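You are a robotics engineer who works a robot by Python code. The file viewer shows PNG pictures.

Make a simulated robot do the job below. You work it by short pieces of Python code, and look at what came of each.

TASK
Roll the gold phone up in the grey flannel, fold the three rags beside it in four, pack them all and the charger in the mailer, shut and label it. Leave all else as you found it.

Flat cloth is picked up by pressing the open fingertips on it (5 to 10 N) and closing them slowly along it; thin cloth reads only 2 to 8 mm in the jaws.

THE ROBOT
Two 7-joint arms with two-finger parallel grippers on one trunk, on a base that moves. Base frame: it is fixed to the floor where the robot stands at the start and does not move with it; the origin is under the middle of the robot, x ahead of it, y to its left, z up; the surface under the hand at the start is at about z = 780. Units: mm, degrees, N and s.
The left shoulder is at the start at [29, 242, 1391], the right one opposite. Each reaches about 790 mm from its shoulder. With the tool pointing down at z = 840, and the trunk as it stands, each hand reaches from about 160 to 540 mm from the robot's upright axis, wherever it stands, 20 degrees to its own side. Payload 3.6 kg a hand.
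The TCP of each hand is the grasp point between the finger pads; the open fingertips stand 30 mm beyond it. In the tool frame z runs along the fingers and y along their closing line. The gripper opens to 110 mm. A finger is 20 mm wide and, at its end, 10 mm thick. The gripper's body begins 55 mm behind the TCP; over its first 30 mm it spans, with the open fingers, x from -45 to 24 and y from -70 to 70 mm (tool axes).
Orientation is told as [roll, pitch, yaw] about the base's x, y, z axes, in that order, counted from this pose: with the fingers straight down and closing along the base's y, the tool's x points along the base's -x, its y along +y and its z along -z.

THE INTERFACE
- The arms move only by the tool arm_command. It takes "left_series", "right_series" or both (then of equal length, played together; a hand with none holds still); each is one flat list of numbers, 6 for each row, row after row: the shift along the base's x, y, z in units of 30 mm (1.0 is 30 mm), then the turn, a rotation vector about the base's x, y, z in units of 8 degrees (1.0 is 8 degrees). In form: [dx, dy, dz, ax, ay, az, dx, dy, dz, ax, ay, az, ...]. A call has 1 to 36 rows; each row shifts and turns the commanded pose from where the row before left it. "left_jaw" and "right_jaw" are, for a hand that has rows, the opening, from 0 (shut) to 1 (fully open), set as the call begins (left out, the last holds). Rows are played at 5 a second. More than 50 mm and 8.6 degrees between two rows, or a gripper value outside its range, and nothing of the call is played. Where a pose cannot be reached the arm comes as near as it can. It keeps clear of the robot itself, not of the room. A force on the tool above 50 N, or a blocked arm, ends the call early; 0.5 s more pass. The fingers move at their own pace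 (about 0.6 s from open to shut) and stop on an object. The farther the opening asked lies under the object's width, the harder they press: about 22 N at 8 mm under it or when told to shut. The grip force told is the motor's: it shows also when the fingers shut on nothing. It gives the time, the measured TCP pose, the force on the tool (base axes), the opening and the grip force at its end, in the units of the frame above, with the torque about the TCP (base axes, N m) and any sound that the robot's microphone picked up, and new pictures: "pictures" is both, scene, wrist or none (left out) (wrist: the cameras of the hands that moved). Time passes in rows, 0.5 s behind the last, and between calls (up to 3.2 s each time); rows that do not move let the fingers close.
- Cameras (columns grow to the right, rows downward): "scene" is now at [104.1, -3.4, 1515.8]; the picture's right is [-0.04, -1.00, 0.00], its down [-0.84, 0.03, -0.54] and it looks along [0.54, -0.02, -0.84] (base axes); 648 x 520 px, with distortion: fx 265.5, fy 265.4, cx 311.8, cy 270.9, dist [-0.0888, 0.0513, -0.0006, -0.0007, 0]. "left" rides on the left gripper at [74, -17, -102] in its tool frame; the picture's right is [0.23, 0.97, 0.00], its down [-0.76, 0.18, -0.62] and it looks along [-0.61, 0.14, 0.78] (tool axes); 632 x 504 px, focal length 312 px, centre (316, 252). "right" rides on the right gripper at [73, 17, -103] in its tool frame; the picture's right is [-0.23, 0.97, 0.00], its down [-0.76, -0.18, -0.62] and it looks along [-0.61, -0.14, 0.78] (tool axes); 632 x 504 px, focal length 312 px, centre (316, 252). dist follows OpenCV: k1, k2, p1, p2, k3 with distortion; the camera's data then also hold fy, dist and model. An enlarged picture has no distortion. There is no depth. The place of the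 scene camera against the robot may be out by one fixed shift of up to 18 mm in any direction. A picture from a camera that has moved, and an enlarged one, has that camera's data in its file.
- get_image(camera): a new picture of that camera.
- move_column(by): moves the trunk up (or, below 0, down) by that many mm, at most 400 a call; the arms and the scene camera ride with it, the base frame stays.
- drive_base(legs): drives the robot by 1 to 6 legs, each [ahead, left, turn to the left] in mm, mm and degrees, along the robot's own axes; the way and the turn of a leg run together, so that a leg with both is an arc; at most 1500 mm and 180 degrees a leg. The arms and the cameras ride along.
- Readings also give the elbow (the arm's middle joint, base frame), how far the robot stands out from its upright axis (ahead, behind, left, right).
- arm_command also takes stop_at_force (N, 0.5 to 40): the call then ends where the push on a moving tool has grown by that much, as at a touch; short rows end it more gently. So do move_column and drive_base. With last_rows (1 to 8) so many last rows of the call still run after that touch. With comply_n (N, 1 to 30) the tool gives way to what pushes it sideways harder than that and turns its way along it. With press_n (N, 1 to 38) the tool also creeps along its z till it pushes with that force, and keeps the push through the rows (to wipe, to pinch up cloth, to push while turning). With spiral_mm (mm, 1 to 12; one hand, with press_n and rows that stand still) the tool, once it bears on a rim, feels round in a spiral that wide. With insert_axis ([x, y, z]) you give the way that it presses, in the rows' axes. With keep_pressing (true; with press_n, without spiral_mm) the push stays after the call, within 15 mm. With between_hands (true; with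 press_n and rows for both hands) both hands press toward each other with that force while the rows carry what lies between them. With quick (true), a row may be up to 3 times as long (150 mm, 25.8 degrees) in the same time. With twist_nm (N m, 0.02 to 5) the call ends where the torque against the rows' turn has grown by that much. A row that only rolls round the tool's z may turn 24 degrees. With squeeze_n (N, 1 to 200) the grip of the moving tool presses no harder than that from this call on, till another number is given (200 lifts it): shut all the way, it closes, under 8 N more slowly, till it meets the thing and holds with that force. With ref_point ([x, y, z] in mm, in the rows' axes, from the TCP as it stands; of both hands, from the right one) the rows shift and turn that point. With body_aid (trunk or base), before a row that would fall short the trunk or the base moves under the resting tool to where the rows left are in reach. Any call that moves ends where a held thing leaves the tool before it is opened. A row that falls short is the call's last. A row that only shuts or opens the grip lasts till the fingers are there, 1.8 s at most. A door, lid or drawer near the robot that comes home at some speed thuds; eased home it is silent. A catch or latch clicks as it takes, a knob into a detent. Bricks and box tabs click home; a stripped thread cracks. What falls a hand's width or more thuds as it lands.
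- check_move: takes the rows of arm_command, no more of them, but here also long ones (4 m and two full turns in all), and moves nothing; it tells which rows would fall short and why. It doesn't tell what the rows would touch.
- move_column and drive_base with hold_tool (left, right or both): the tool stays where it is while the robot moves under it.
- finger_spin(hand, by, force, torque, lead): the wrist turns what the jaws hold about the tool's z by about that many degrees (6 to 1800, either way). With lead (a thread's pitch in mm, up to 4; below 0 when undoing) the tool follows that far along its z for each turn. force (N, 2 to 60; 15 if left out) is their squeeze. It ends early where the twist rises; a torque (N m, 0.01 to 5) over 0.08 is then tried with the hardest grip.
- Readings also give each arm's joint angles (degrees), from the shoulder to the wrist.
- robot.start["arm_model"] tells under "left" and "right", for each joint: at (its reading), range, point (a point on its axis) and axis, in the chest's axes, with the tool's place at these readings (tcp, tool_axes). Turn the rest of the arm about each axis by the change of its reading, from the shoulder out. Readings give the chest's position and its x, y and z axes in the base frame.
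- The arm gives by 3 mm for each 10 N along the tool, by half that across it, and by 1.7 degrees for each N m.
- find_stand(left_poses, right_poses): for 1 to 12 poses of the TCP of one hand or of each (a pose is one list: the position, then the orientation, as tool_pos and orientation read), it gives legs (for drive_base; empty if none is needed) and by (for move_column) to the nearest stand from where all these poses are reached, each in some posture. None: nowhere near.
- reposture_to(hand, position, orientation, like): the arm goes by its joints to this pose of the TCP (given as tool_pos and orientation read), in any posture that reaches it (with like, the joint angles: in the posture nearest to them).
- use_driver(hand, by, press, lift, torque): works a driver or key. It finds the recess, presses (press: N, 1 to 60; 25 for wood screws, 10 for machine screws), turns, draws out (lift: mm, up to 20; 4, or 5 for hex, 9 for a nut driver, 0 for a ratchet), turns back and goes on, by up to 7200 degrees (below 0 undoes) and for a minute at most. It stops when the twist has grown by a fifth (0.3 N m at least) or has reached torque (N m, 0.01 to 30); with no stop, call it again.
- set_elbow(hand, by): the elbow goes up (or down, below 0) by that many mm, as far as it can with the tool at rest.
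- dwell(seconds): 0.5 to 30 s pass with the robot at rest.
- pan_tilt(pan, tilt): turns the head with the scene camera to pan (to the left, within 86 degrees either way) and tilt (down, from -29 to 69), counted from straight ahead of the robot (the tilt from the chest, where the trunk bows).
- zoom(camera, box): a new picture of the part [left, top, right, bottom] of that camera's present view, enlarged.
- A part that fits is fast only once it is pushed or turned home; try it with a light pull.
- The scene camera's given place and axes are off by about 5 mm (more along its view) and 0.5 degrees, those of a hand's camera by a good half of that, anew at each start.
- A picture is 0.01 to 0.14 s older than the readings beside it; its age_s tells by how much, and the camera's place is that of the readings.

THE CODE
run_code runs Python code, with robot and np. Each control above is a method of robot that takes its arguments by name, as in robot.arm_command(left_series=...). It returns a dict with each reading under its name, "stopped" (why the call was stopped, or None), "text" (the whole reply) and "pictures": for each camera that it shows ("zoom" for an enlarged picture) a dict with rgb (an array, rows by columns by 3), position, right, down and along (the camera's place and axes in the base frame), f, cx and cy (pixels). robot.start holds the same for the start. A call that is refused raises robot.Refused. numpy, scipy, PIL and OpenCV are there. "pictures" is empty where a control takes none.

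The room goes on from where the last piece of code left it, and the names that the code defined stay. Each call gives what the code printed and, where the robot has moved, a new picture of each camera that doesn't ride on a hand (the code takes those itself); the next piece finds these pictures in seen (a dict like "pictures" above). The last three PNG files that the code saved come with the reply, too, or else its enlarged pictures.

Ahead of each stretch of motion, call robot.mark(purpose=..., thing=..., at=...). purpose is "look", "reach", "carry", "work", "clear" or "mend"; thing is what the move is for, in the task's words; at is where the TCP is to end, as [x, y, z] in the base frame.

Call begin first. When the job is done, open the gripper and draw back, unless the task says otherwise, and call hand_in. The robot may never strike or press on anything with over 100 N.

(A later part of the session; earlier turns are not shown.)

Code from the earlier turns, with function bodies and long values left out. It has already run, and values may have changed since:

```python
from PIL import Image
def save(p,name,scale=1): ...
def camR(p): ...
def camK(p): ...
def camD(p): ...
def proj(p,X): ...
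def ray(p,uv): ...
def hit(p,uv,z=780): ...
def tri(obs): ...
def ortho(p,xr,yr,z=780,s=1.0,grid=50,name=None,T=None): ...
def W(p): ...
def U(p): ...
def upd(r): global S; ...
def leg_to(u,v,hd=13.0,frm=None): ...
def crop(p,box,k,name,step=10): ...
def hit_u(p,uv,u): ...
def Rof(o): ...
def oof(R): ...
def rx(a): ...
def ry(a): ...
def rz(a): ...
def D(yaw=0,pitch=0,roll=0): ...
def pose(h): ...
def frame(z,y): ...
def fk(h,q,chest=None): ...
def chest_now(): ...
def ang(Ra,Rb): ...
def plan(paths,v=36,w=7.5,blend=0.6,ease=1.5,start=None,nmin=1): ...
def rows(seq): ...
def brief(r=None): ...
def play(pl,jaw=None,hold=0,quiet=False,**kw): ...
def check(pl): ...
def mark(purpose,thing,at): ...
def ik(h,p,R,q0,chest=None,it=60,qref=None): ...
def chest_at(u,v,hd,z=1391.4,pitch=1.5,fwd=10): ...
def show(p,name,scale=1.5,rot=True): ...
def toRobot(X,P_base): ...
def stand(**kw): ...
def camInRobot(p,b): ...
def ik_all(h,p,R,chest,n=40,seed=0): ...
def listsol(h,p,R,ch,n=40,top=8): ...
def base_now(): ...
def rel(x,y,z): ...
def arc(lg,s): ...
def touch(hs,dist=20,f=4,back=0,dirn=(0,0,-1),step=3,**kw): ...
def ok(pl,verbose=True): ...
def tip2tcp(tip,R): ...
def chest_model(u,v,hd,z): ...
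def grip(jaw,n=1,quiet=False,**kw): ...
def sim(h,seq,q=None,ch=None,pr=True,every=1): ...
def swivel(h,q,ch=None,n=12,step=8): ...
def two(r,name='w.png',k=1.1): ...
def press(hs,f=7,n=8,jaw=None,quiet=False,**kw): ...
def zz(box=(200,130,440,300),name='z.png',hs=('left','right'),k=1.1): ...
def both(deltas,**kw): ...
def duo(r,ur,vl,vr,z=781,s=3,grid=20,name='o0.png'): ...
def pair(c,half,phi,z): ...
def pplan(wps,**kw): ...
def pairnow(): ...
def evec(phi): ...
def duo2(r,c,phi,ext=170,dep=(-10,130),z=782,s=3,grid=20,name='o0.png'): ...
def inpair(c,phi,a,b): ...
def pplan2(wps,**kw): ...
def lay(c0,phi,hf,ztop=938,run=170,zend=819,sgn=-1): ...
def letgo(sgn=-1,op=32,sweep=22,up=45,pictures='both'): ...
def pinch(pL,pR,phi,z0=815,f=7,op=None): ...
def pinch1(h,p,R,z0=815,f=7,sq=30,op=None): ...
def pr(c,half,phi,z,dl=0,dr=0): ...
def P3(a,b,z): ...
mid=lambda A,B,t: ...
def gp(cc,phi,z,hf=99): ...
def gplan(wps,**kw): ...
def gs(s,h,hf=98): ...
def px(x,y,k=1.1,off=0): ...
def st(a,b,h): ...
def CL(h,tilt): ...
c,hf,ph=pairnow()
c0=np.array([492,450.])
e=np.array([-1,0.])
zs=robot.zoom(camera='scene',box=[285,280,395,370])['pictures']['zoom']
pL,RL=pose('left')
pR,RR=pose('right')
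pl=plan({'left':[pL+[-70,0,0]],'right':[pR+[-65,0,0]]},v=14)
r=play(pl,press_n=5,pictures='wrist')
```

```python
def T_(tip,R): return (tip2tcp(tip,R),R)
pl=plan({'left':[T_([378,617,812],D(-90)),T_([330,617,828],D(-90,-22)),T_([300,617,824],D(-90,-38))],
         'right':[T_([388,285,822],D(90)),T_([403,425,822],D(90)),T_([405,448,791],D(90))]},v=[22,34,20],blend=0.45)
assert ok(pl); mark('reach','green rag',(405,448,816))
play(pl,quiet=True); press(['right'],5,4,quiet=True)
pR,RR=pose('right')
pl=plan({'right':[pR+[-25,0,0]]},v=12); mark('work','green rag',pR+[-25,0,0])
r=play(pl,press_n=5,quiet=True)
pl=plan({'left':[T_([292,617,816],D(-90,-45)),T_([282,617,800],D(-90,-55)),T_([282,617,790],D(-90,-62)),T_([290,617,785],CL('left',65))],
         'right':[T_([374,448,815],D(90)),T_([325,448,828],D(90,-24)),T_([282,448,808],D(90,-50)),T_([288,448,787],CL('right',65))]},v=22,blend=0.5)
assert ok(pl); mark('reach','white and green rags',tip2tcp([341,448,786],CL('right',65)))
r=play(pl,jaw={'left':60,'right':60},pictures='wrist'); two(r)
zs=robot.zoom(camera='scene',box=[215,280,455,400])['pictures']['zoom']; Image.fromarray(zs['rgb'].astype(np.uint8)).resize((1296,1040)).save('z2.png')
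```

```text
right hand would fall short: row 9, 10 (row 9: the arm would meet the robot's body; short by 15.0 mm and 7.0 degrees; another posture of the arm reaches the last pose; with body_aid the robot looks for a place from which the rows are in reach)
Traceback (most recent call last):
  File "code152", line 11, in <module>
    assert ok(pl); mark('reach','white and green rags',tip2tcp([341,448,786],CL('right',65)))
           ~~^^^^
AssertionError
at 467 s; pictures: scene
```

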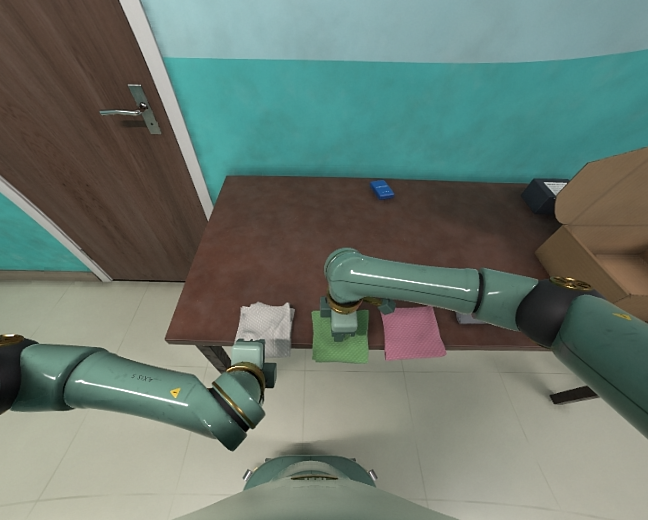

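```python
pl=plan({'left':[T_([303,617,820],D(-90,-42)),T_([308,617,812],D(-90,-48)),T_([312,617,800],D(-90,-56)),T_([318,617,786],CL('left',62))],
         'right':[T_([374,450,815],D(90)),T_([330,450,830],D(90,-24)),T_([312,450,810],D(90,-48)),T_([318,450,788],CL('right',62))]},v=20,blend=0.45)
print(ok(pl))
if ok(pl):
    mark('reach','white and green rags',tip2tcp([341,450,786],CL('right',62)))
    r=play(pl,jaw={'left':60,'right':60},pictures='wrist'); two(r)
    zs=robot.zoom(camera='scene',box=[215,280,455,400])['pictures']['zoom']; Image.fromarray(zs['rgb'].astype(np.uint8)).resize((1296,1040)).save('z2.png')
```

```text
True
t=470.3 stop=None base=[-60.1 509. ],0.5 chest=[ -13.5  506.3 1225.1]
 l: p=[291.6 617.1 800.1] o=[ 61.9  -0.3 -90.1] F=[ 0.4 -0.1 -0.1] T=[-0.05, 0.06, 0.01] open=60.3 g=0.1 q=[47, 30, -114, 114, 6, -115, 60] el=[178. 881. 999.]
 r: p=[290.4 449.8 800.6] o=[-61.5  -0.4  89.9] F=[ 0.1 -0.4  0.2] T=[0.03, 0.05, 0.07] open=60.3 g=0.1 q=[51, 18, -118, 109, 20, -126, 70] el=[211. 194. 995.]
 left joints allow a turn about the tool's z of: [270.0, -210.0] | right joints allow a turn about the tool's z of: [190.0, -280.0] | stops so far: 1
at 470 s; pictures: scene, w.png, z2.png
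```

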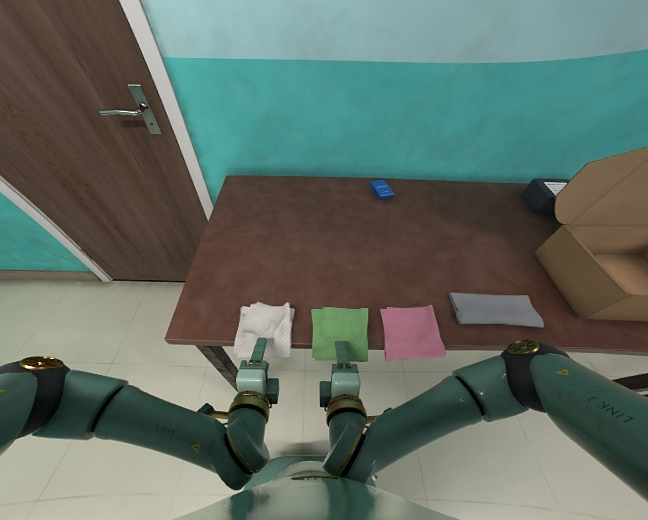

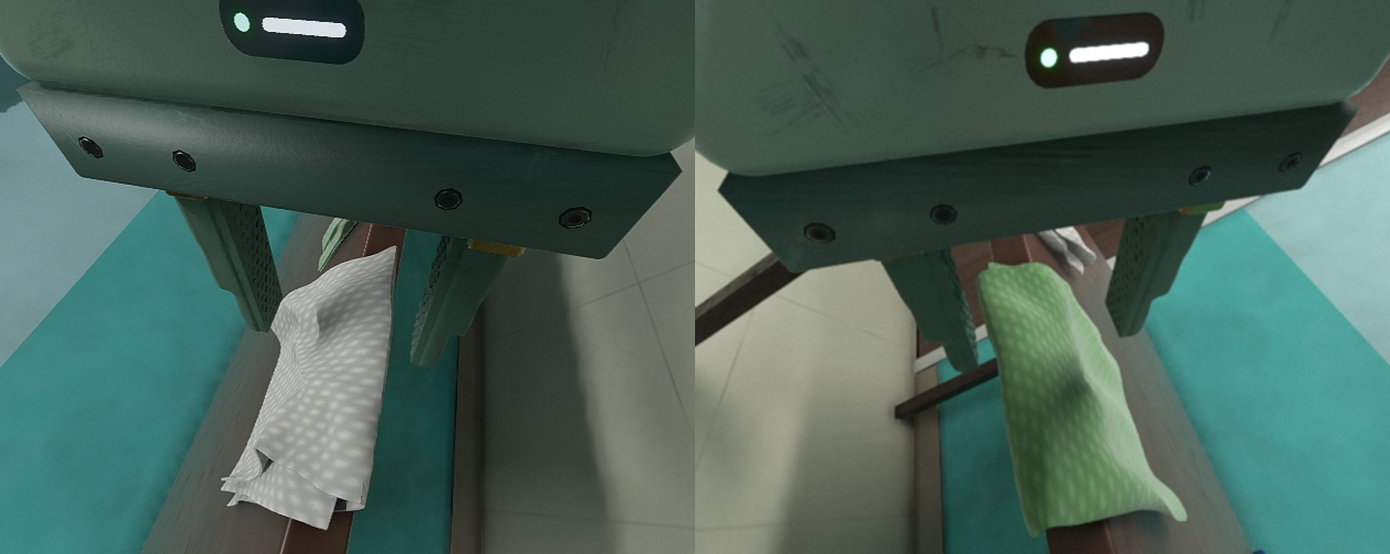

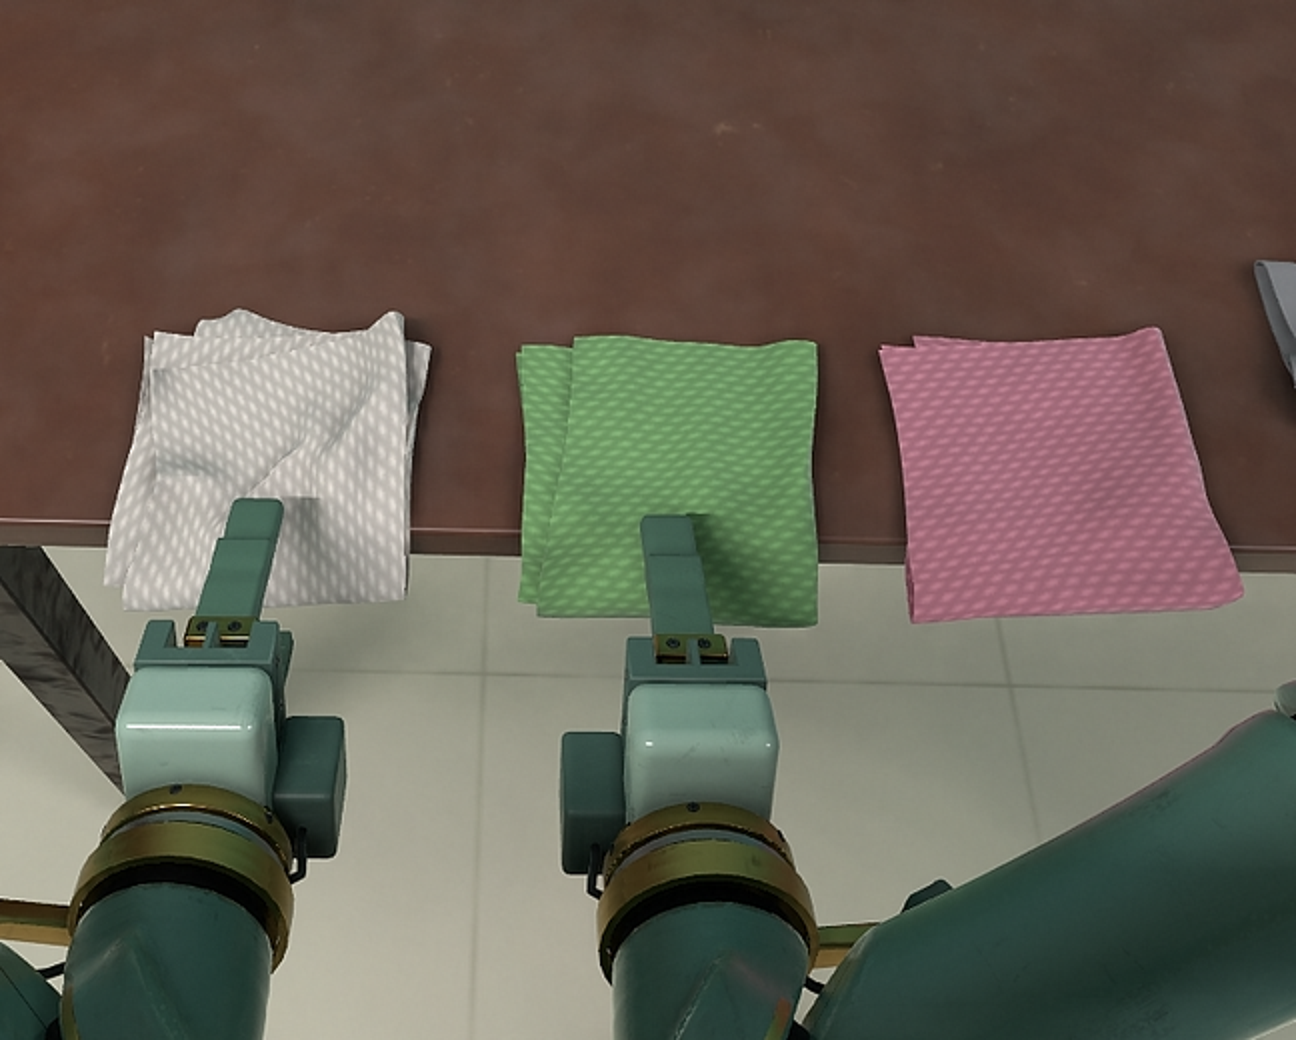

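```python
pl=plan({'left':[T_([342,617,783],CL('left',62))],'right':[T_([341,447,784],CL('right',62))]},v=10); assert ok(pl)
play(pl,jaw={'left':76,'right':80},quiet=True)
r=grip({'left':0,'right':0},n=3,squeeze_n=22,pictures='wrist'); two(r)
zs=robot.zoom(camera='scene',box=[215,280,395,400])['pictures']['zoom']; Image.fromarray(zs['rgb'].astype(np.uint8)).resize((1100,880)).save('z2.png')
```

```text
t=472.9 stop=None base=[-60.2 509. ],0.4 chest=[ -14.8  506.3 1225.2]
 l: p=[314.1 617.3 797.7] o=[ 62.6   0.1 -90.1] F=[-0.5 -0.2  2. ] T=[-0.05, -0.05, 0.03] open=4.4 g=22.0 q=[49, 29, -114, 111, 6, -111, 59] el=[ 187.  877. 1005.]
 r: p=[310.9 447.5 798.6] o=[-62.    0.1  90.1] F=[-5.9  0.1  3.4] T=[-0.03, -0.03, 0.05] open=5.9 g=22.3 q=[54, 18, -119, 107, 20, -121, 68] el=[ 221.  194. 1005.]
 left_mean force: [-0.64, -0.34, 1.15] | right_mean force: [-3.14, -0.75, 1.77] | left joints allow a turn about the tool's z of: [270.0, -210.0] | right joints allow a turn about the tool's z of: [190.0, -270.0] | stops so far: 1
at 473 s; pictures: scene, w.png, z2.png
```

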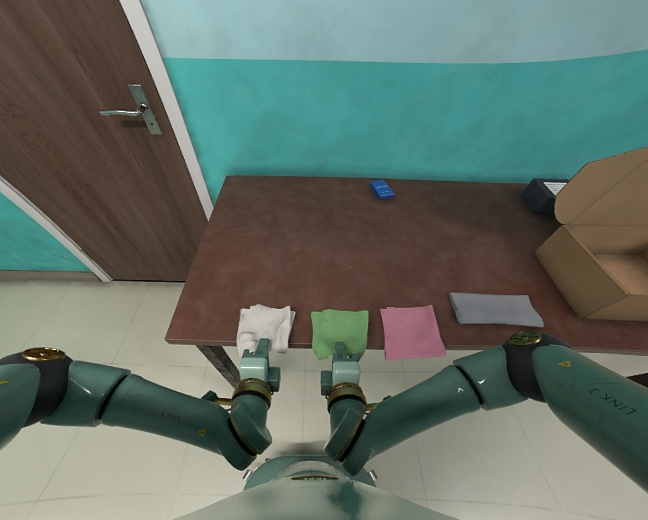

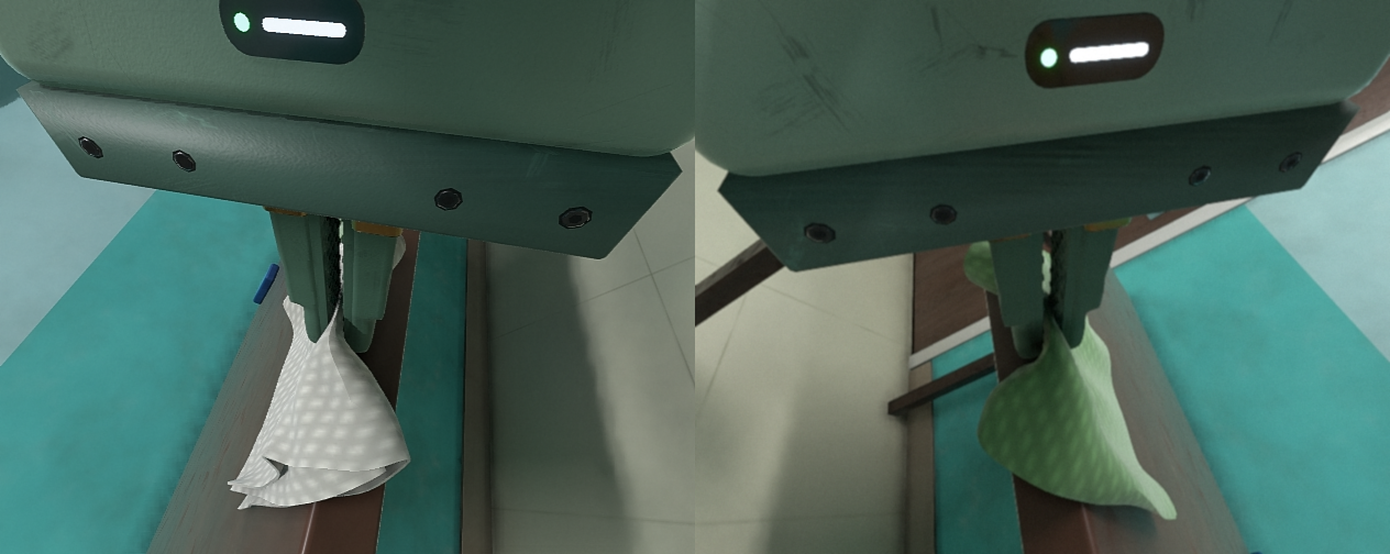

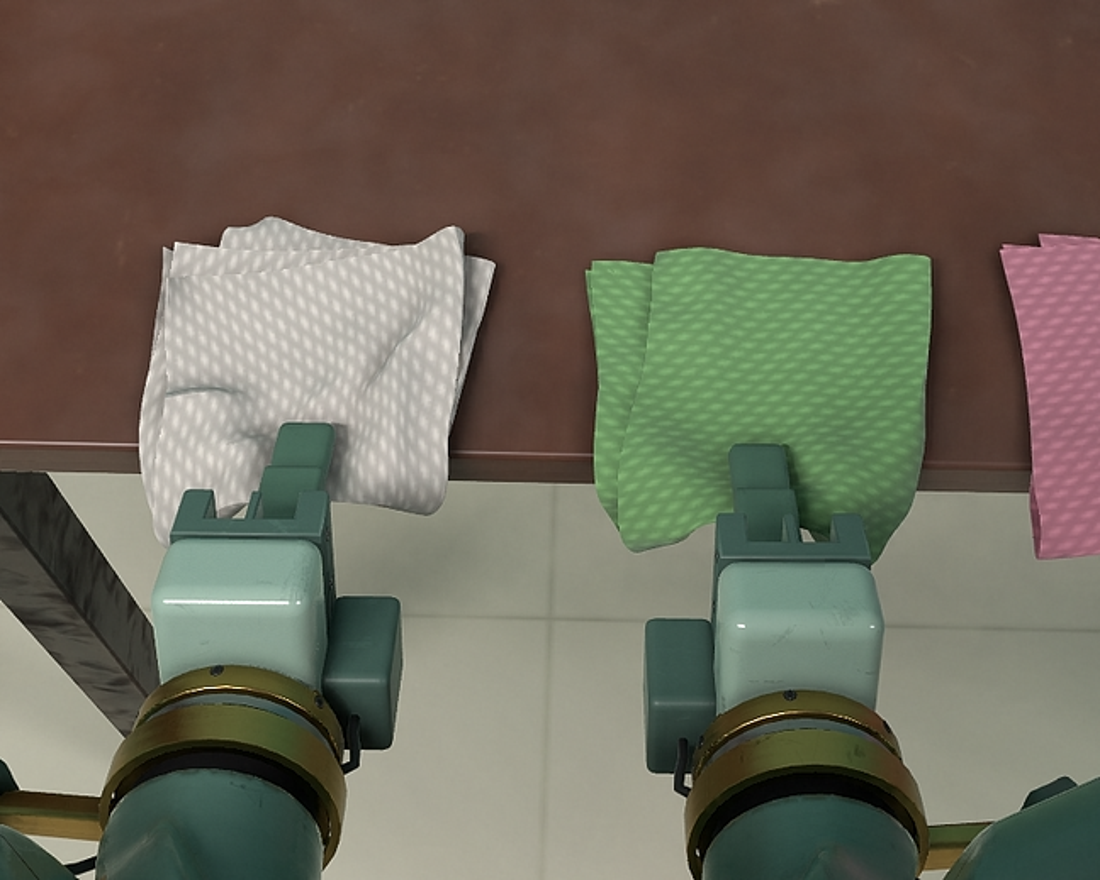

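```python
pl=plan({'left':[T_([338,617,800],CL('left',58)),T_([352,617,850],CL('left',38)),T_([400,612,915],CL('left',0))],
         'right':[T_([335,447,800],CL('right',58)),T_([352,445,850],CL('right',38)),T_([400,430,915],CL('right',0))]},v=[14,22,24],w=6,blend=0.5)
assert ok(pl); mark('carry','white and green rags',(400,430,945))
r=play(pl,jaw={'left':0,'right':0},pictures='wrist'); two(r)
zs=robot.zoom(camera='scene',box=[215,230,395,370])['pictures']['zoom']; Image.fromarray(zs['rgb'].astype(np.uint8)).resize((1100,880)).save('z2.png')
```

```text
t=476.6 stop=None base=[-60.1 509. ],0.5 chest=[ -13.4  506.1 1224.8]
 l: p=[401.1 611.3 944.5] o=[ -0.2   0.  -90. ] F=[0.4 0.  0. ] T=[0.0, 0.01, 0.0] open=4.1 g=22.8 q=[81, 28, -86, 100, 111, -108, 15] el=[ 281.  874. 1148.]
 r: p=[404.2 429.  943.5] o=[-0.2  0.2 90.2] F=[ 0.1 -0.1  0.1] T=[0.01, -0.01, 0.0] open=5.2 g=22.0 q=[82, 25, -88, 98, 110, -107, 18] el=[ 295.  162. 1151.]
 left joints allow a turn about the tool's z of: [210.0, -190.0] | right joints allow a turn about the tool's z of: [180.0, -200.0] | stops so far: 1
at 477 s; pictures: scene, w.png, z2.png
```

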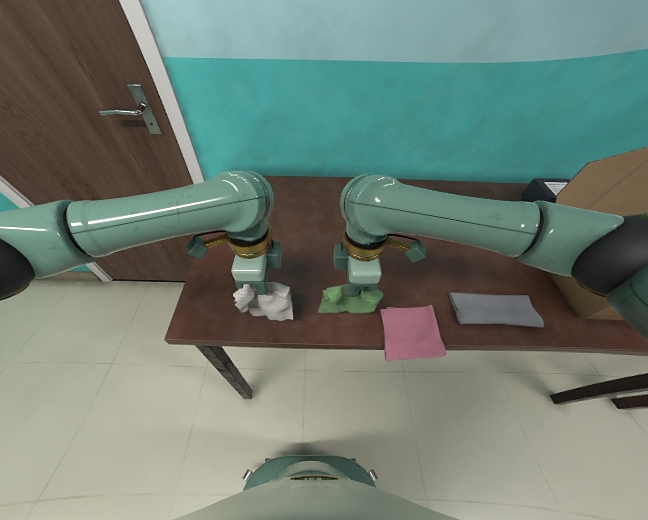

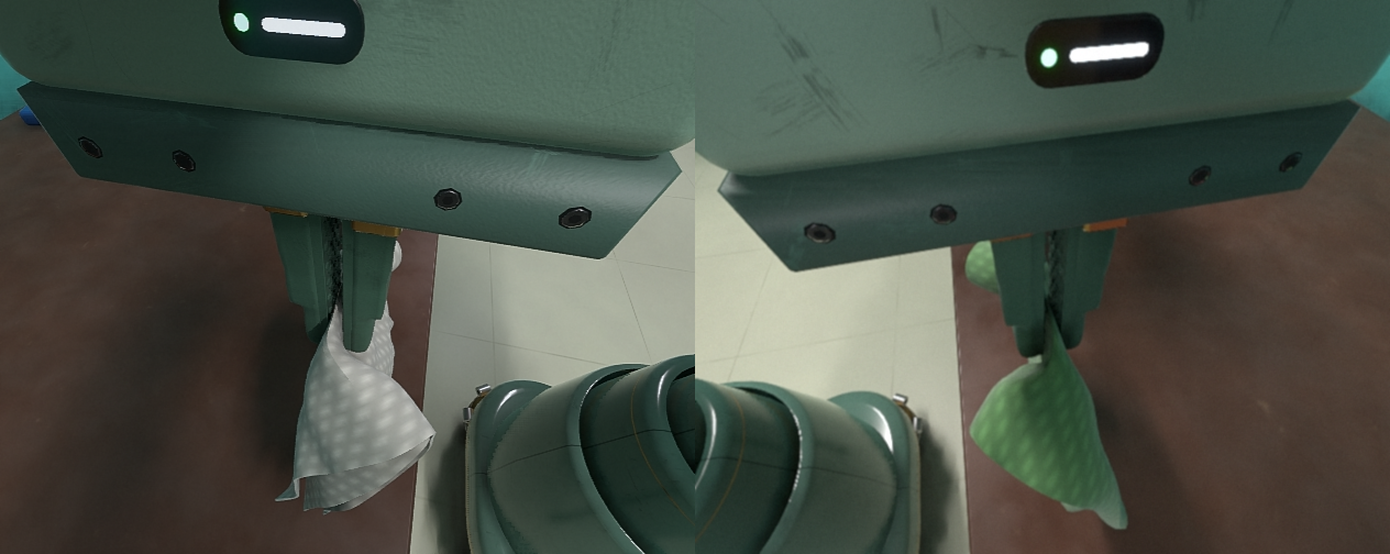

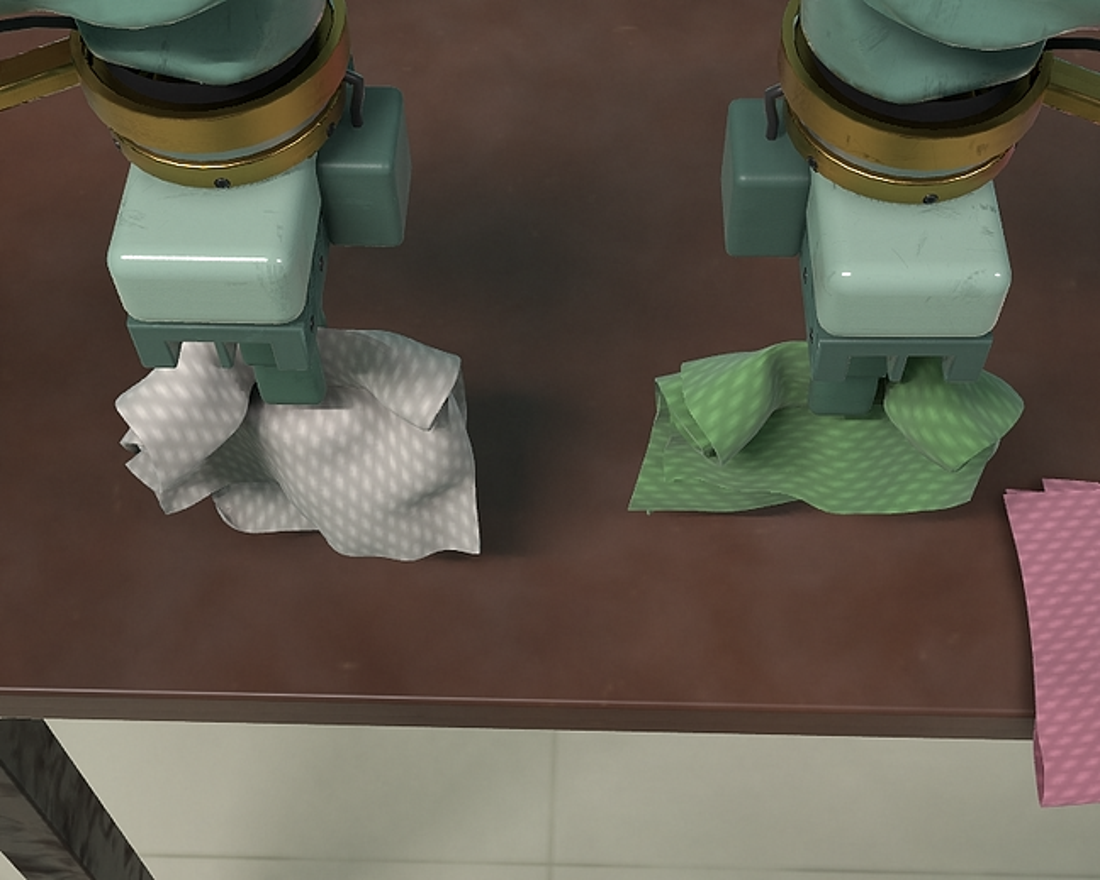

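```python
pl=plan({'left':[([350,509+290,950],D(0))],'right':[([352,509+60,950],D(0))]},v=30,w=7)
print(ok(pl)); sim('left',pl['left'],every=6); sim('right',pl['right'],every=6)
ch=chest_model(130,-320,0,1315)
def LN(sg,l): return D(0,0,sg*l)
q=np.array([80,10,-90,100,105,-100,100.])
for tip,R in [([540,-260,1010],D(0)),([545,-212,1000],D(0)),([545,-212,895],D(0)),([545,-325,795],LN(1,30))]:
    q,e_,a_,P=ik('right',tip2tcp(tip,R),R,q,ch); print(q.round(),round(e_),P[3].round(),P[5].round())
q=np.array([80,10,-90,100,105,-100,100.])
for tip,R in [([540,-260,1010],D(0)),([545,-428,1000],D(0)),([545,-428,895],D(0)),([545,-315,800],LN(-1,30))]:
    q,e_,a_,P=ik('left',tip2tcp(tip,R),R,q,ch); print(q.round(),round(e_),P[3].round(),P[5].round())
```

```text
True
[400. 616. 945.] [  81.   29.  -87.  101.  111. -107.   17.] 0 el [ 279.  878. 1149.]
[377. 698. 947.] [  83.   45.  -90.  111.  110. -103.   50.] 0 el [ 237.  950. 1168.]
[355. 782. 950.] [ 85.  60. -92. 117. 109. -98.  79.] 0 el [ 177. 1006. 1185.]
[350. 799. 950.] [ 85.  63. -92. 118. 109. -98.  85.] 0 el [ 164. 1015. 1188.]
[403. 432. 944.] [  82.   25.  -88.   98.  110. -107.   20.] 0 el [ 296.  164. 1151.]
[380. 494. 947.] [  87.   15.  -94.   96.  112. -102.   65.] 0 el [ 313.  215. 1170.]
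[357. 556. 949.] [  92.    4. -100.   91.  114.  -96.  109.] 0 el [ 320.  274. 1192.]
[352. 569. 950.] [  93.    2. -101.   90.  115.  -95.  118.] 0 el [ 320.  287. 1196.]
[  84.    2.  -94.   85.  113. -103.  116.] 0 [ 481. -542. 1258.] [ 540. -260. 1230.]
[  82.   -8.  -93.   72.  111. -103.  113.] 0 [ 472. -490. 1250.] [ 545. -212. 1220.]
[ 70. -11. -96.  61.  97. -92. 103.] 0 [ 447. -474. 1188.] [ 545. -212. 1115.]
[ 52.  21. -89.  75.  88. -50.  61.] 0 [ 397. -649. 1113.] [ 545. -435.  985.]
[  84.   23.  -93.  103.  111. -103.  113.] 0 [ 467.   18. 1260.] [ 540. -260. 1230.]
[  82.   -8.  -93.   72.  111. -103.  113.] 0 [ 472. -150. 1250.] [ 545. -428. 1220.]
[ 70. -11. -96.  61.  97. -92. 103.] 0 [ 447. -166. 1188.] [ 545. -428. 1115.]
[ 52.  22. -89.  76.  88. -50.  62.] 0 [ 398.   11. 1114.] [ 545. -205.  991.]
at 477 s; pictures: scene
```

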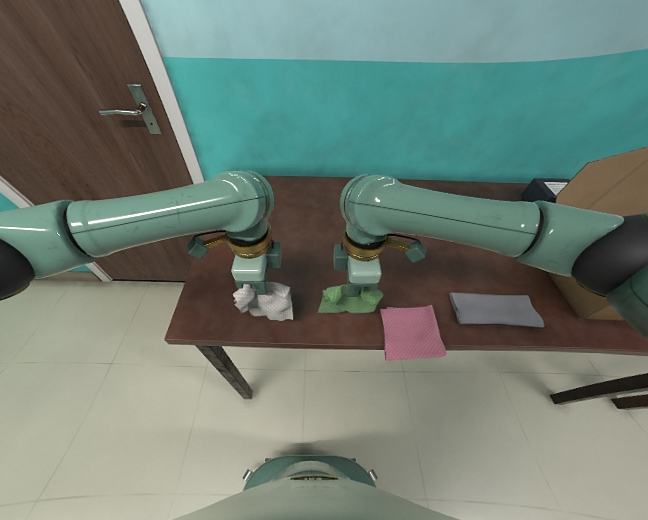

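```python
pl=plan({'left':[([350,509+285,952],D(0))],'right':[([350,509-70,952],D(0))]},v=30,w=7)
assert ok(pl); mark('carry','white and green rags',(540,-390,1042))
play(pl,jaw={'left':0,'right':0},quiet=True)
r=upd(robot.move_column(by=90)); brief(r)
assert not r['stopped'] and pose('right')[0][2]>1032
r=upd(robot.drive_base(legs=[leg_to(125,-320)])); brief(r)
rr={'pictures':{h:robot.get_image(camera=h)['pictures'][h] for h in('left','right')}}; two(rr)
zs=robot.zoom(camera='scene',box=[170,200,470,440])['pictures']['zoom']; Image.fromarray(zs['rgb'].astype(np.uint8)).resize((1200,960)).save('z2.png')
```

```text
t=482.1 stop=None base=[-60.1 509. ],0.5 chest=[ -34.   506.2 1314.7]
 l: p=[ 350.7  794.4 1041.2] o=[-0.3  0.   0.2] F=[ 0.5 -0.4  0.2] T=[0.06, 0.07, -0.05] open=4.1 g=22.2 q=[77, 60, -86, 113, 110, -101, 84] el=[ 154. 1006. 1267.]
 r: p=[ 349.4  439.3 1040.8] o=[ 0.1 -0.3  0.1] F=[-0.1 -0.4  0. ] T=[0.04, 0.01, 0.05] open=4.8 g=21.7 q=[98, 23, -111, 106, 113, -84, 107] el=[ 286.  172. 1327.]
 stops so far: 1
t=486.7 stop=None base=[ 139.  -324.9],1.0 chest=[ 158.1 -322.5 1315.1]
 l: p=[ 540.2  -30.9 1042.2] o=[-0.3  0.   0.6] F=[ 0.5 -0.   0.3] T=[0.01, 0.06, -0.04] open=4.1 g=22.2 q=[78, 60, -86, 113, 110, -101, 84] el=[ 343.  179. 1267.]
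 r: p=[ 541.8 -386.8 1042.1] o=[ 0.  -0.4  0.6] F=[-0.1 -0.2  0.3] T=[0.02, -0.0, 0.04] open=4.8 g=21.8 q=[98, 23, -111, 106, 113, -84, 108] el=[ 482. -655. 1328.]
 stops so far: 1
at 487 s; pictures: scene, w.png, z2.png
```

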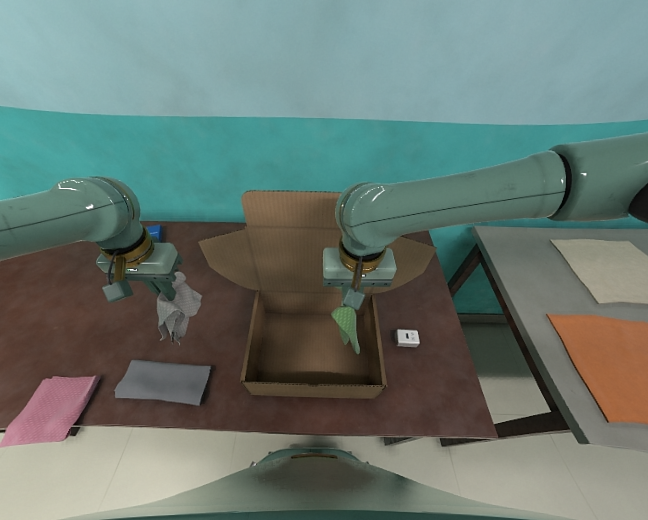

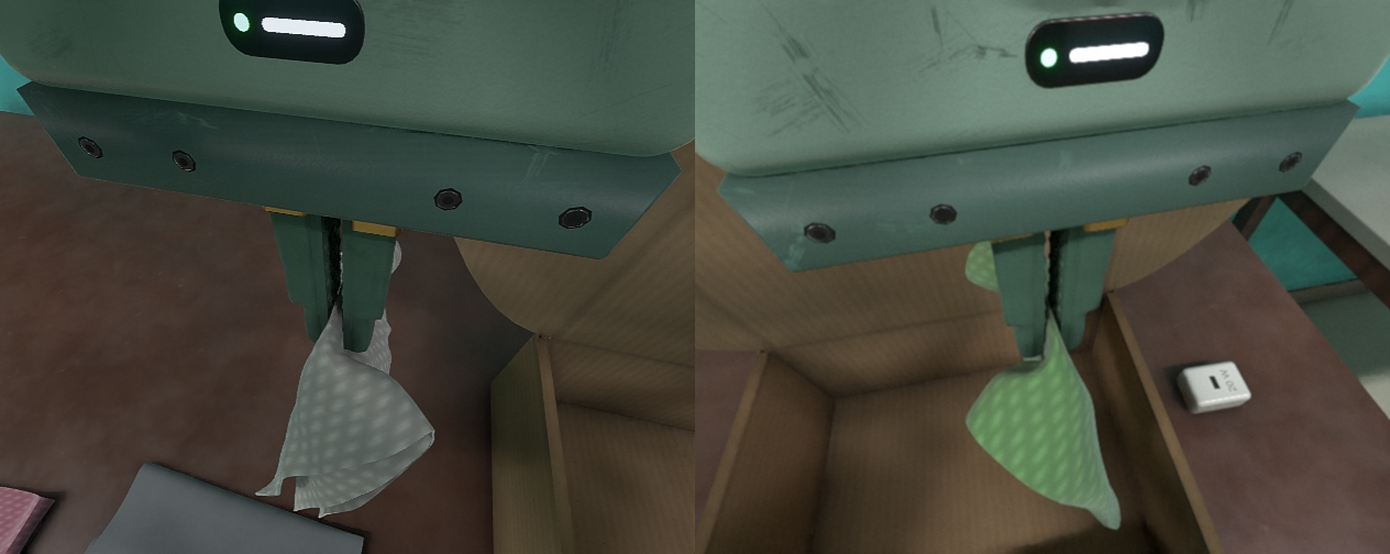

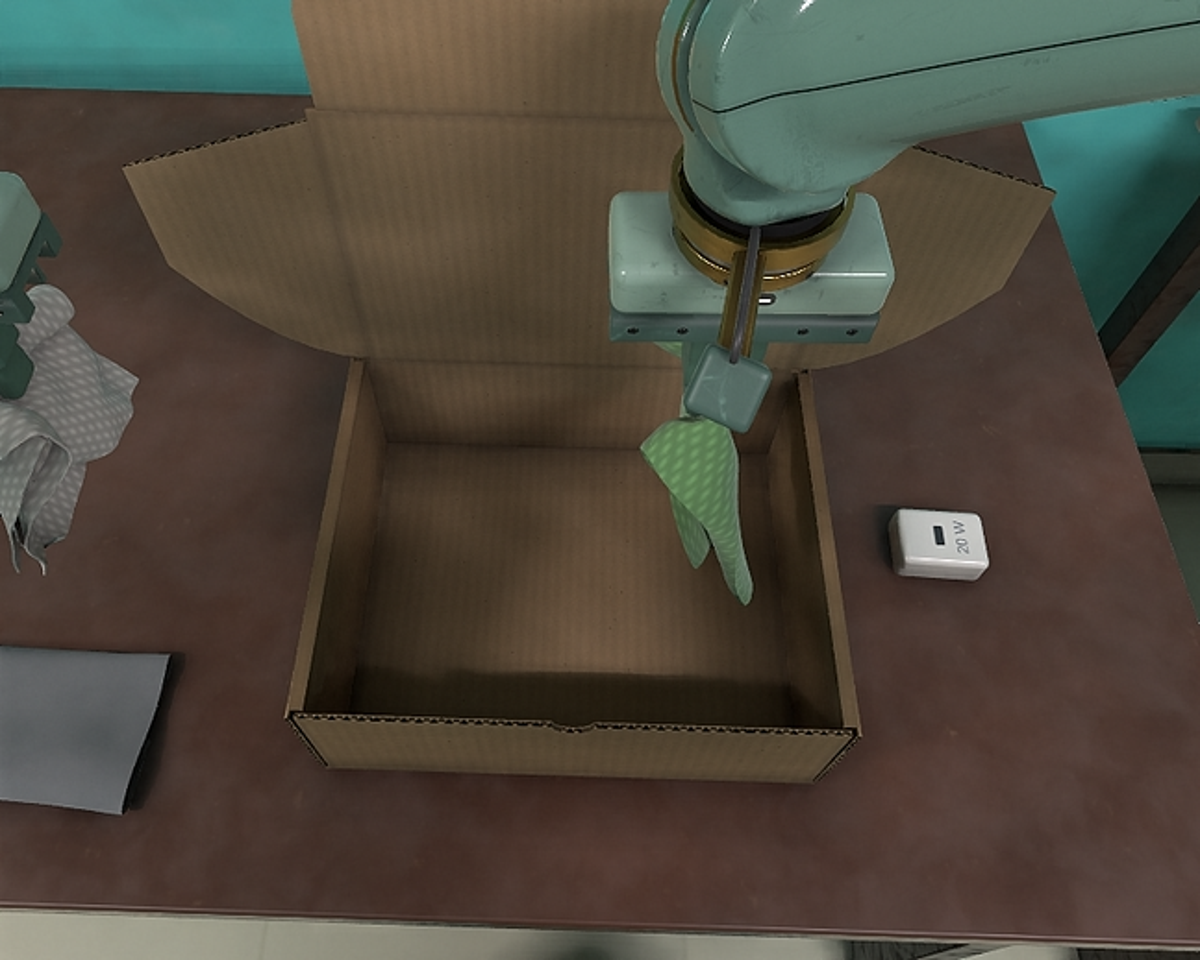

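```python
pl_,pr_=rr['pictures']['left'],rr['pictures']['right']
def zs_px(x,y): return np.array([[x/1200*648,y/960*520]])
def P2(x,y,h): return px(x,y,off=0 if h=='l' else 695)
# back-left top inner corner, back-left floor corner, back-right top inner
for name,obs in {'BL top outer':[(pl_,P2(535,335,'l')),(pr_,P2(762,351,'r'))],'BL top inner':[(pl_,P2(550,338,'l')),(pr_,P2(771,351,'r'))]}.items():
    X,e_=tri(obs); print(name,U(X),e_)
print('BL floor',U(hit(pr_,P2(835,396,'r'),783)),'head',U(hit(zs,zs_px(388,443),783)))
for n_,(x,y) in {'BLtop in':(364,358),'BRtop in':(797,372),'FLtop in':(303,713),'FRtop in':(843,728),'FLtop out':(287,716),'FRtop out':(861,733)}.items(): print(n_,U(hit(zs,zs_px(x,y),883)))
for n_,(x,y) in {'FLbot':(328,768),'FRbot':(814,782)}.items(): print(n_,U(hit(zs,zs_px(x,y),780)))
print('BR top inner (right cam)',U(hit(pr_,P2(1104,293,'r'),883)), 'BL',U(hit(pr_,P2(771,351,'r'),883)),U(hit(pl_,P2(550,338,'l'),883)))
print('right wall inner',U(hit(pr_,P2(1203,553,'r'),883)),'left wall inner',U(hit(pr_,P2(705,553,'r'),883)),U(hit(pl_,P2(568,553,'l'),883)))
ortho(pr_,(500,620),(-630,-510),z=806,s=5,grid=10,T=W,name='o0.png');
```

```text
BL top outer [ 644.7 -173.7  884.5] [0.7, 0.7]
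BL top inner [ 641.2 -183.6  888.4] [1.3, 1.3]
BL floor [[ 640.3 -186.5  783. ]] head [[ 628.3 -184.7  783. ]]
BLtop in [[ 636.6 -181.5  883. ]]
BRtop in [[ 630.3 -466.9  883. ]]
FLtop in [[ 411.7 -180.5  883. ]]
FRtop in [[ 408.9 -463.7  883. ]]
FLtop out [[ 410.1 -172.3  883. ]]
FRtop out [[ 406.6 -472.7  883. ]]
FLbot [[ 407.6 -175.4  780. ]]
FRbot [[ 404.6 -467.7  780. ]]
BR top inner (right cam) [[ 639.1 -469.6  883. ]] BL [[ 643.3 -180.2  883. ]] [[ 646.5 -186.8  883. ]]
right wall inner [[ 445.9 -463.9  883. ]] left wall inner [[ 510.2 -176.9  883. ]] [[ 497.4 -179.5  883. ]]
at 487 s; pictures: o0.png
```

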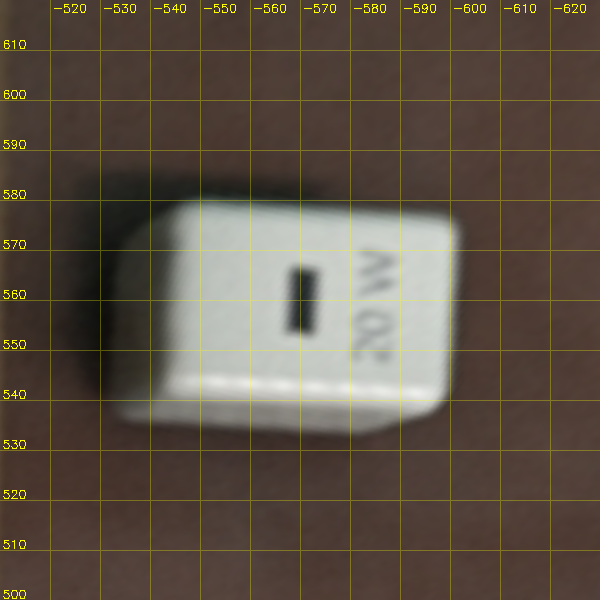

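```python
def laybox(h,sg,v0,u=548,z0=783,top=1005,lean=20,run=112,pre=[]):
    "sg=+1: moves toward -v"
    W_=[(0,top-z0,0),(0,122,0),(10,101,4),(38,83,9),(76,52,15),(run,17,lean)]
    return plan({h:pre+[T_([u,v0-sg*s,z0+hh],LN(sg,l)) for s,hh,l in W_]},v=[34]*(len(pre)+1)+[30,18,18,18,16],blend=0.45)
pl=laybox('right',1,-214); assert ok(pl)
mark('carry','green rag',pl['right'][-1][0])
r=play(pl,jaw={'right':0},pictures='wrist'); two(r)
zs=robot.zoom(camera='scene',box=[230,270,400,405])['pictures']['zoom']; Image.fromarray(zs['rgb'].astype(np.uint8)).resize((1100,880)).save('z2.png')
```

```text
t=492.7 stop=None base=[ 138.9 -324.6],1.0 chest=[ 158.1 -322.8 1315. ]
 l: p=[ 540.2  -31.2 1042.4] o=[-0.2  0.   0.6] F=[0.4 0.1 0.1] T=[-0.01, 0.06, -0.03] open=4.1 g=22.4 q=[78, 60, -86, 113, 110, -101, 84] el=[ 343.  179. 1267.]
 r: p=[ 548.1 -336.2  828.8] o=[20.2  0.1  0.1] F=[-0.1  0.2  1.9] T=[0.06, -0.01, 0.01] open=5.2 g=22.2 q=[66, 17, -110, 78, 89, -46, 79] el=[ 452. -625. 1166.]
 right joints allow a turn about the tool's z of: [90.0, -250.0] | stops so far: 1
at 493 s; pictures: scene, w.png, z2.png
```

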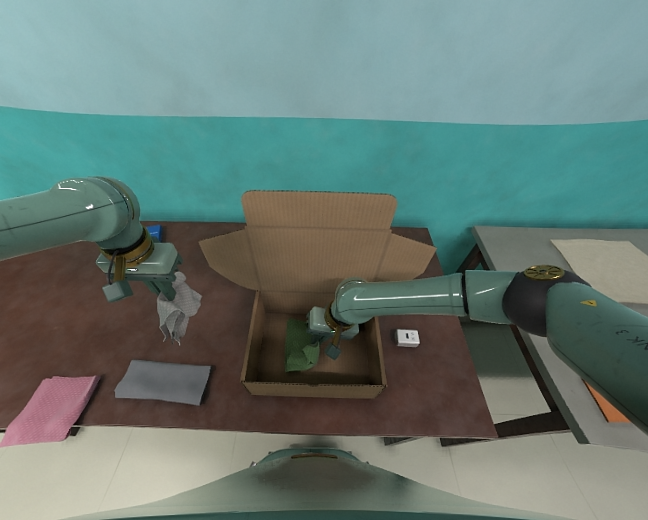

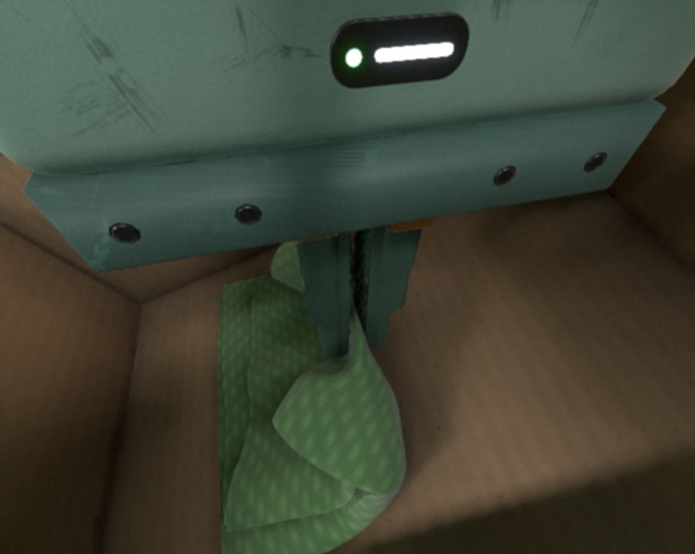

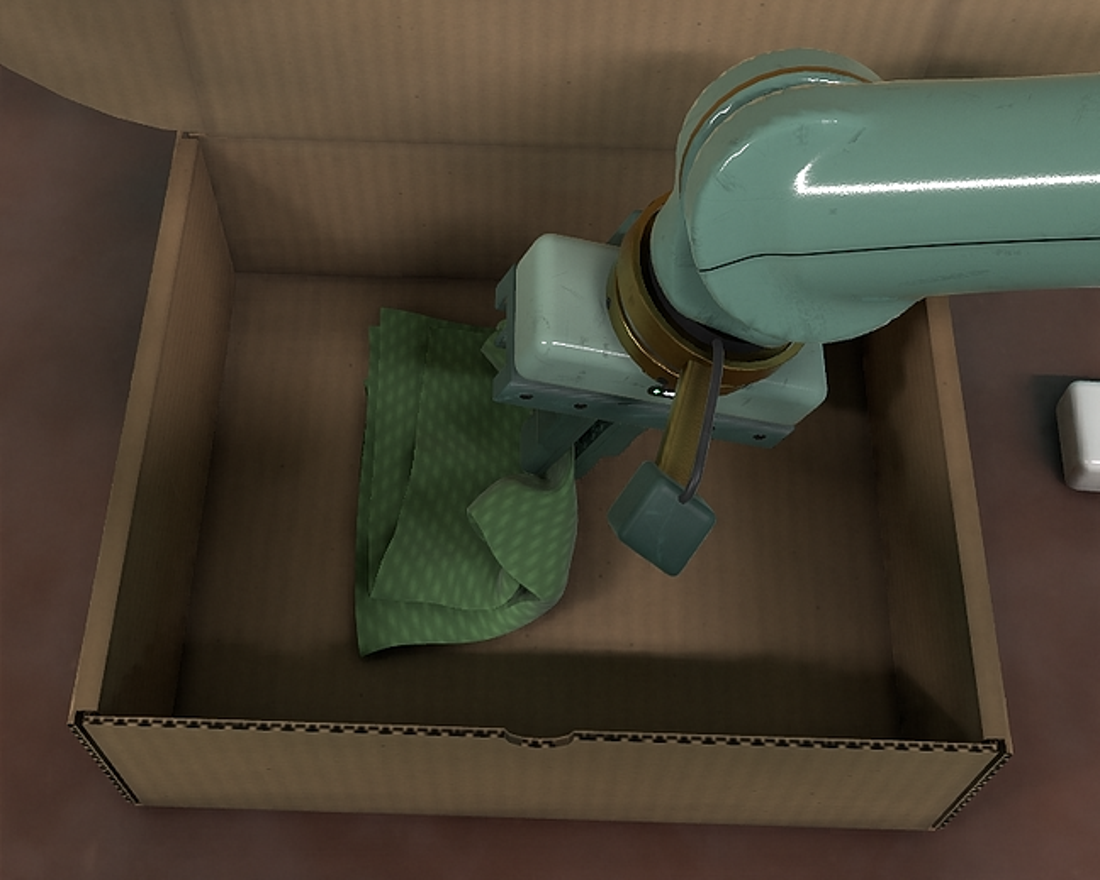

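```python
pl=plan({'right':[T_([548,-366,803],LN(1,6)),T_([548,-372,870],LN(1,3)),T_([540,-420,950],D(0))]},v=[10,22,34],blend=0.35); assert ok(pl)
mark('clear','green rag',pl['right'][-1][0])
r=play(pl,jaw={'right':34},pictures='wrist'); two(r)
zs=robot.zoom(camera='scene',box=[230,270,400,405])['pictures']['zoom']; Image.fromarray(zs['rgb'].astype(np.uint8)).resize((1100,880)).save('z2.png')
```

```text
t=495.5 stop=None base=[ 138.9 -324.6],1.0 chest=[ 158.  -323.2 1315.4]
 l: p=[ 540.4  -31.5 1042.2] o=[-0.2  0.   0.6] F=[ 0.5 -0.   0. ] T=[-0.0, 0.07, -0.03] open=4.1 g=22.1 q=[78, 60, -86, 113, 110, -101, 84] el=[ 343.  179. 1268.]
 r: p=[ 539.9 -421.   979.4] o=[ 0.1 -0.1 -0.1] F=[-0.1 -0.1  0. ] T=[0.01, -0.0, 0.0] open=34.0 g=0.2 q=[93, 26, -117, 105, 103, -76, 104] el=[ 476. -672. 1299.]
 right joints allow a turn about the tool's z of: [70.0, -280.0] | stops so far: 1
at 496 s; pictures: scene, w.png, z2.png
```

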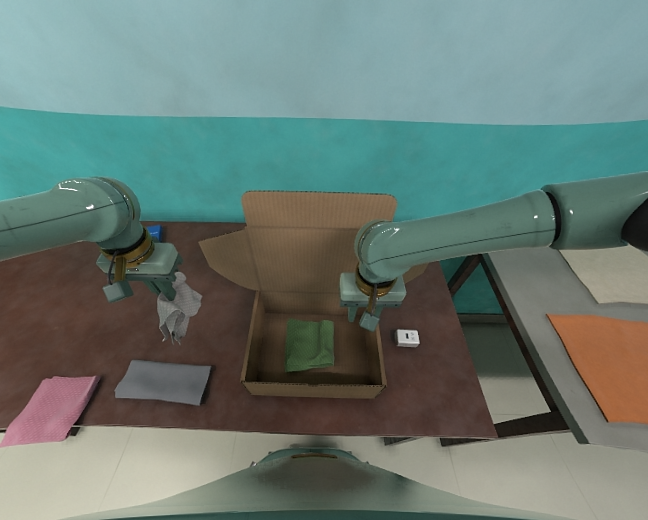

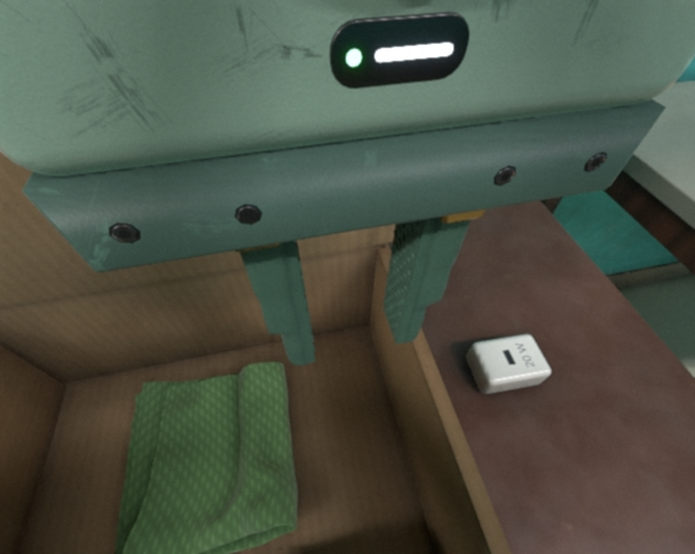

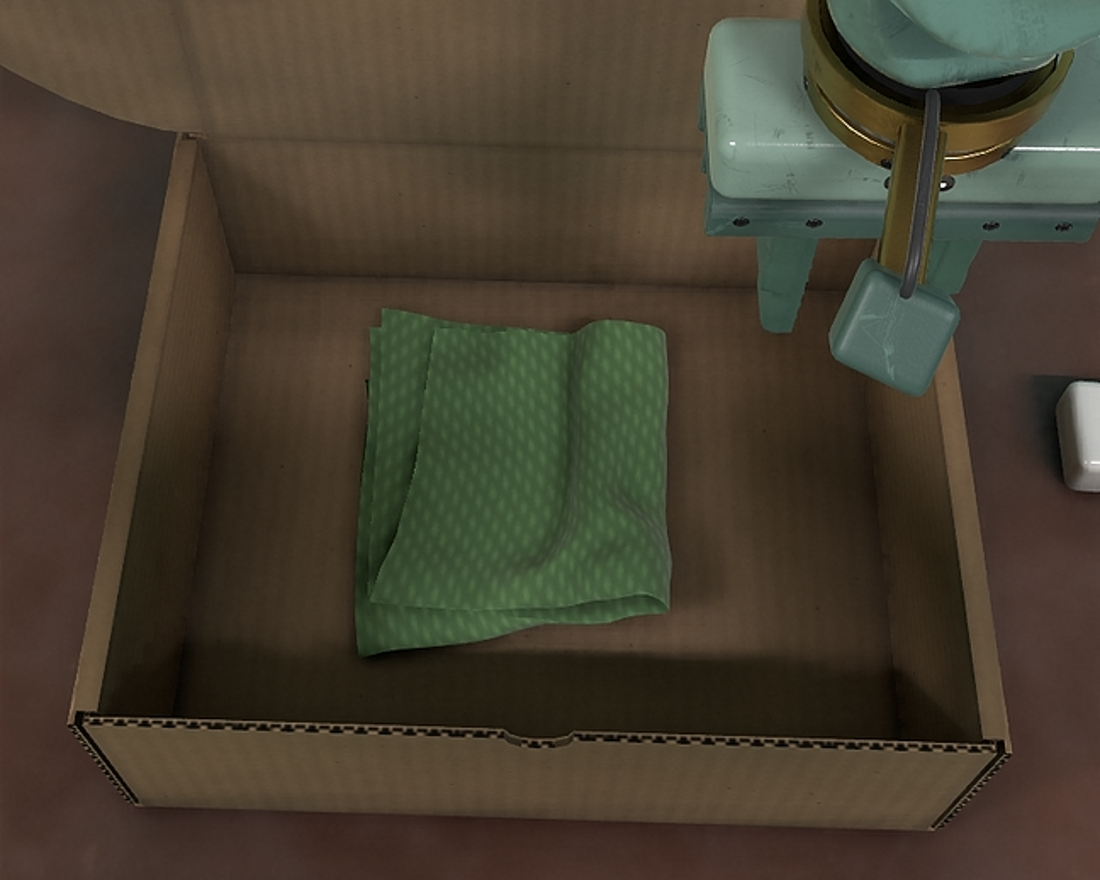

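```python
W_=[(0,222,0),(0,122,0),(10,101,4),(38,86,9),(76,60,15),(112,30,20)]
Lw=[T_([545,-250,1012],D(0))]+[T_([548,-432+s,783+hh],LN(-1,l)) for s,hh,l in W_]
Rw_=[T_([520,-600,930],D(0)),T_([525,-650,900],D(0)),T_([528,-650,895],D(0)),T_([530,-648,893],D(0)),T_([535,-640,888],D(0)),T_([545,-615,875],D(-2)),T_([556,-580,860],D(-3))]
pl=plan({'left':Lw,'right':Rw_},v=[38,36,30,18,18,18,16],blend=0.45); assert ok(pl)
mark('carry','white rag',pl['left'][-1][0])
r=play(pl,jaw={'left':0,'right':80},pictures='wrist'); two(r)
zs=robot.zoom(camera='scene',box=[230,270,400,405])['pictures']['zoom']; Image.fromarray(zs['rgb'].astype(np.uint8)).resize((1100,880)).save('z2.png')
ortho(r['pictures']['right'],(500,620),(-630,-510),z=806,s=5,grid=10,T=W,name='o0.png');
```

```text
t=501.4 stop=None base=[ 138.9 -324.7],1.0 chest=[ 158.2 -323.3 1314.5]
 l: p=[ 548.2 -310.   841.1] o=[-20.2   0.2  -0. ] F=[ 0.4 -0.1  0.7] T=[0.05, 0.03, -0.03] open=4.1 g=22.1 q=[55, 18, -90, 78, 84, -63, 77] el=[ 413.  -11. 1125.]
 r: p=[ 556.6 -579.2  889.9] o=[-0.5  0.  -2.9] F=[-0.1 -0.5  0. ] T=[0.05, -0.01, 0.01] open=79.9 g=0.1 q=[83, 45, -121, 97, 92, -64, 81] el=[ 418. -762. 1256.]
 left joints allow a turn about the tool's z of: [250.0, -90.0] | right joints allow a turn about the tool's z of: [90.0, -250.0] | stops so far: 1
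at 502 s; pictures: scene, w.png, z2.png, o0.png
```

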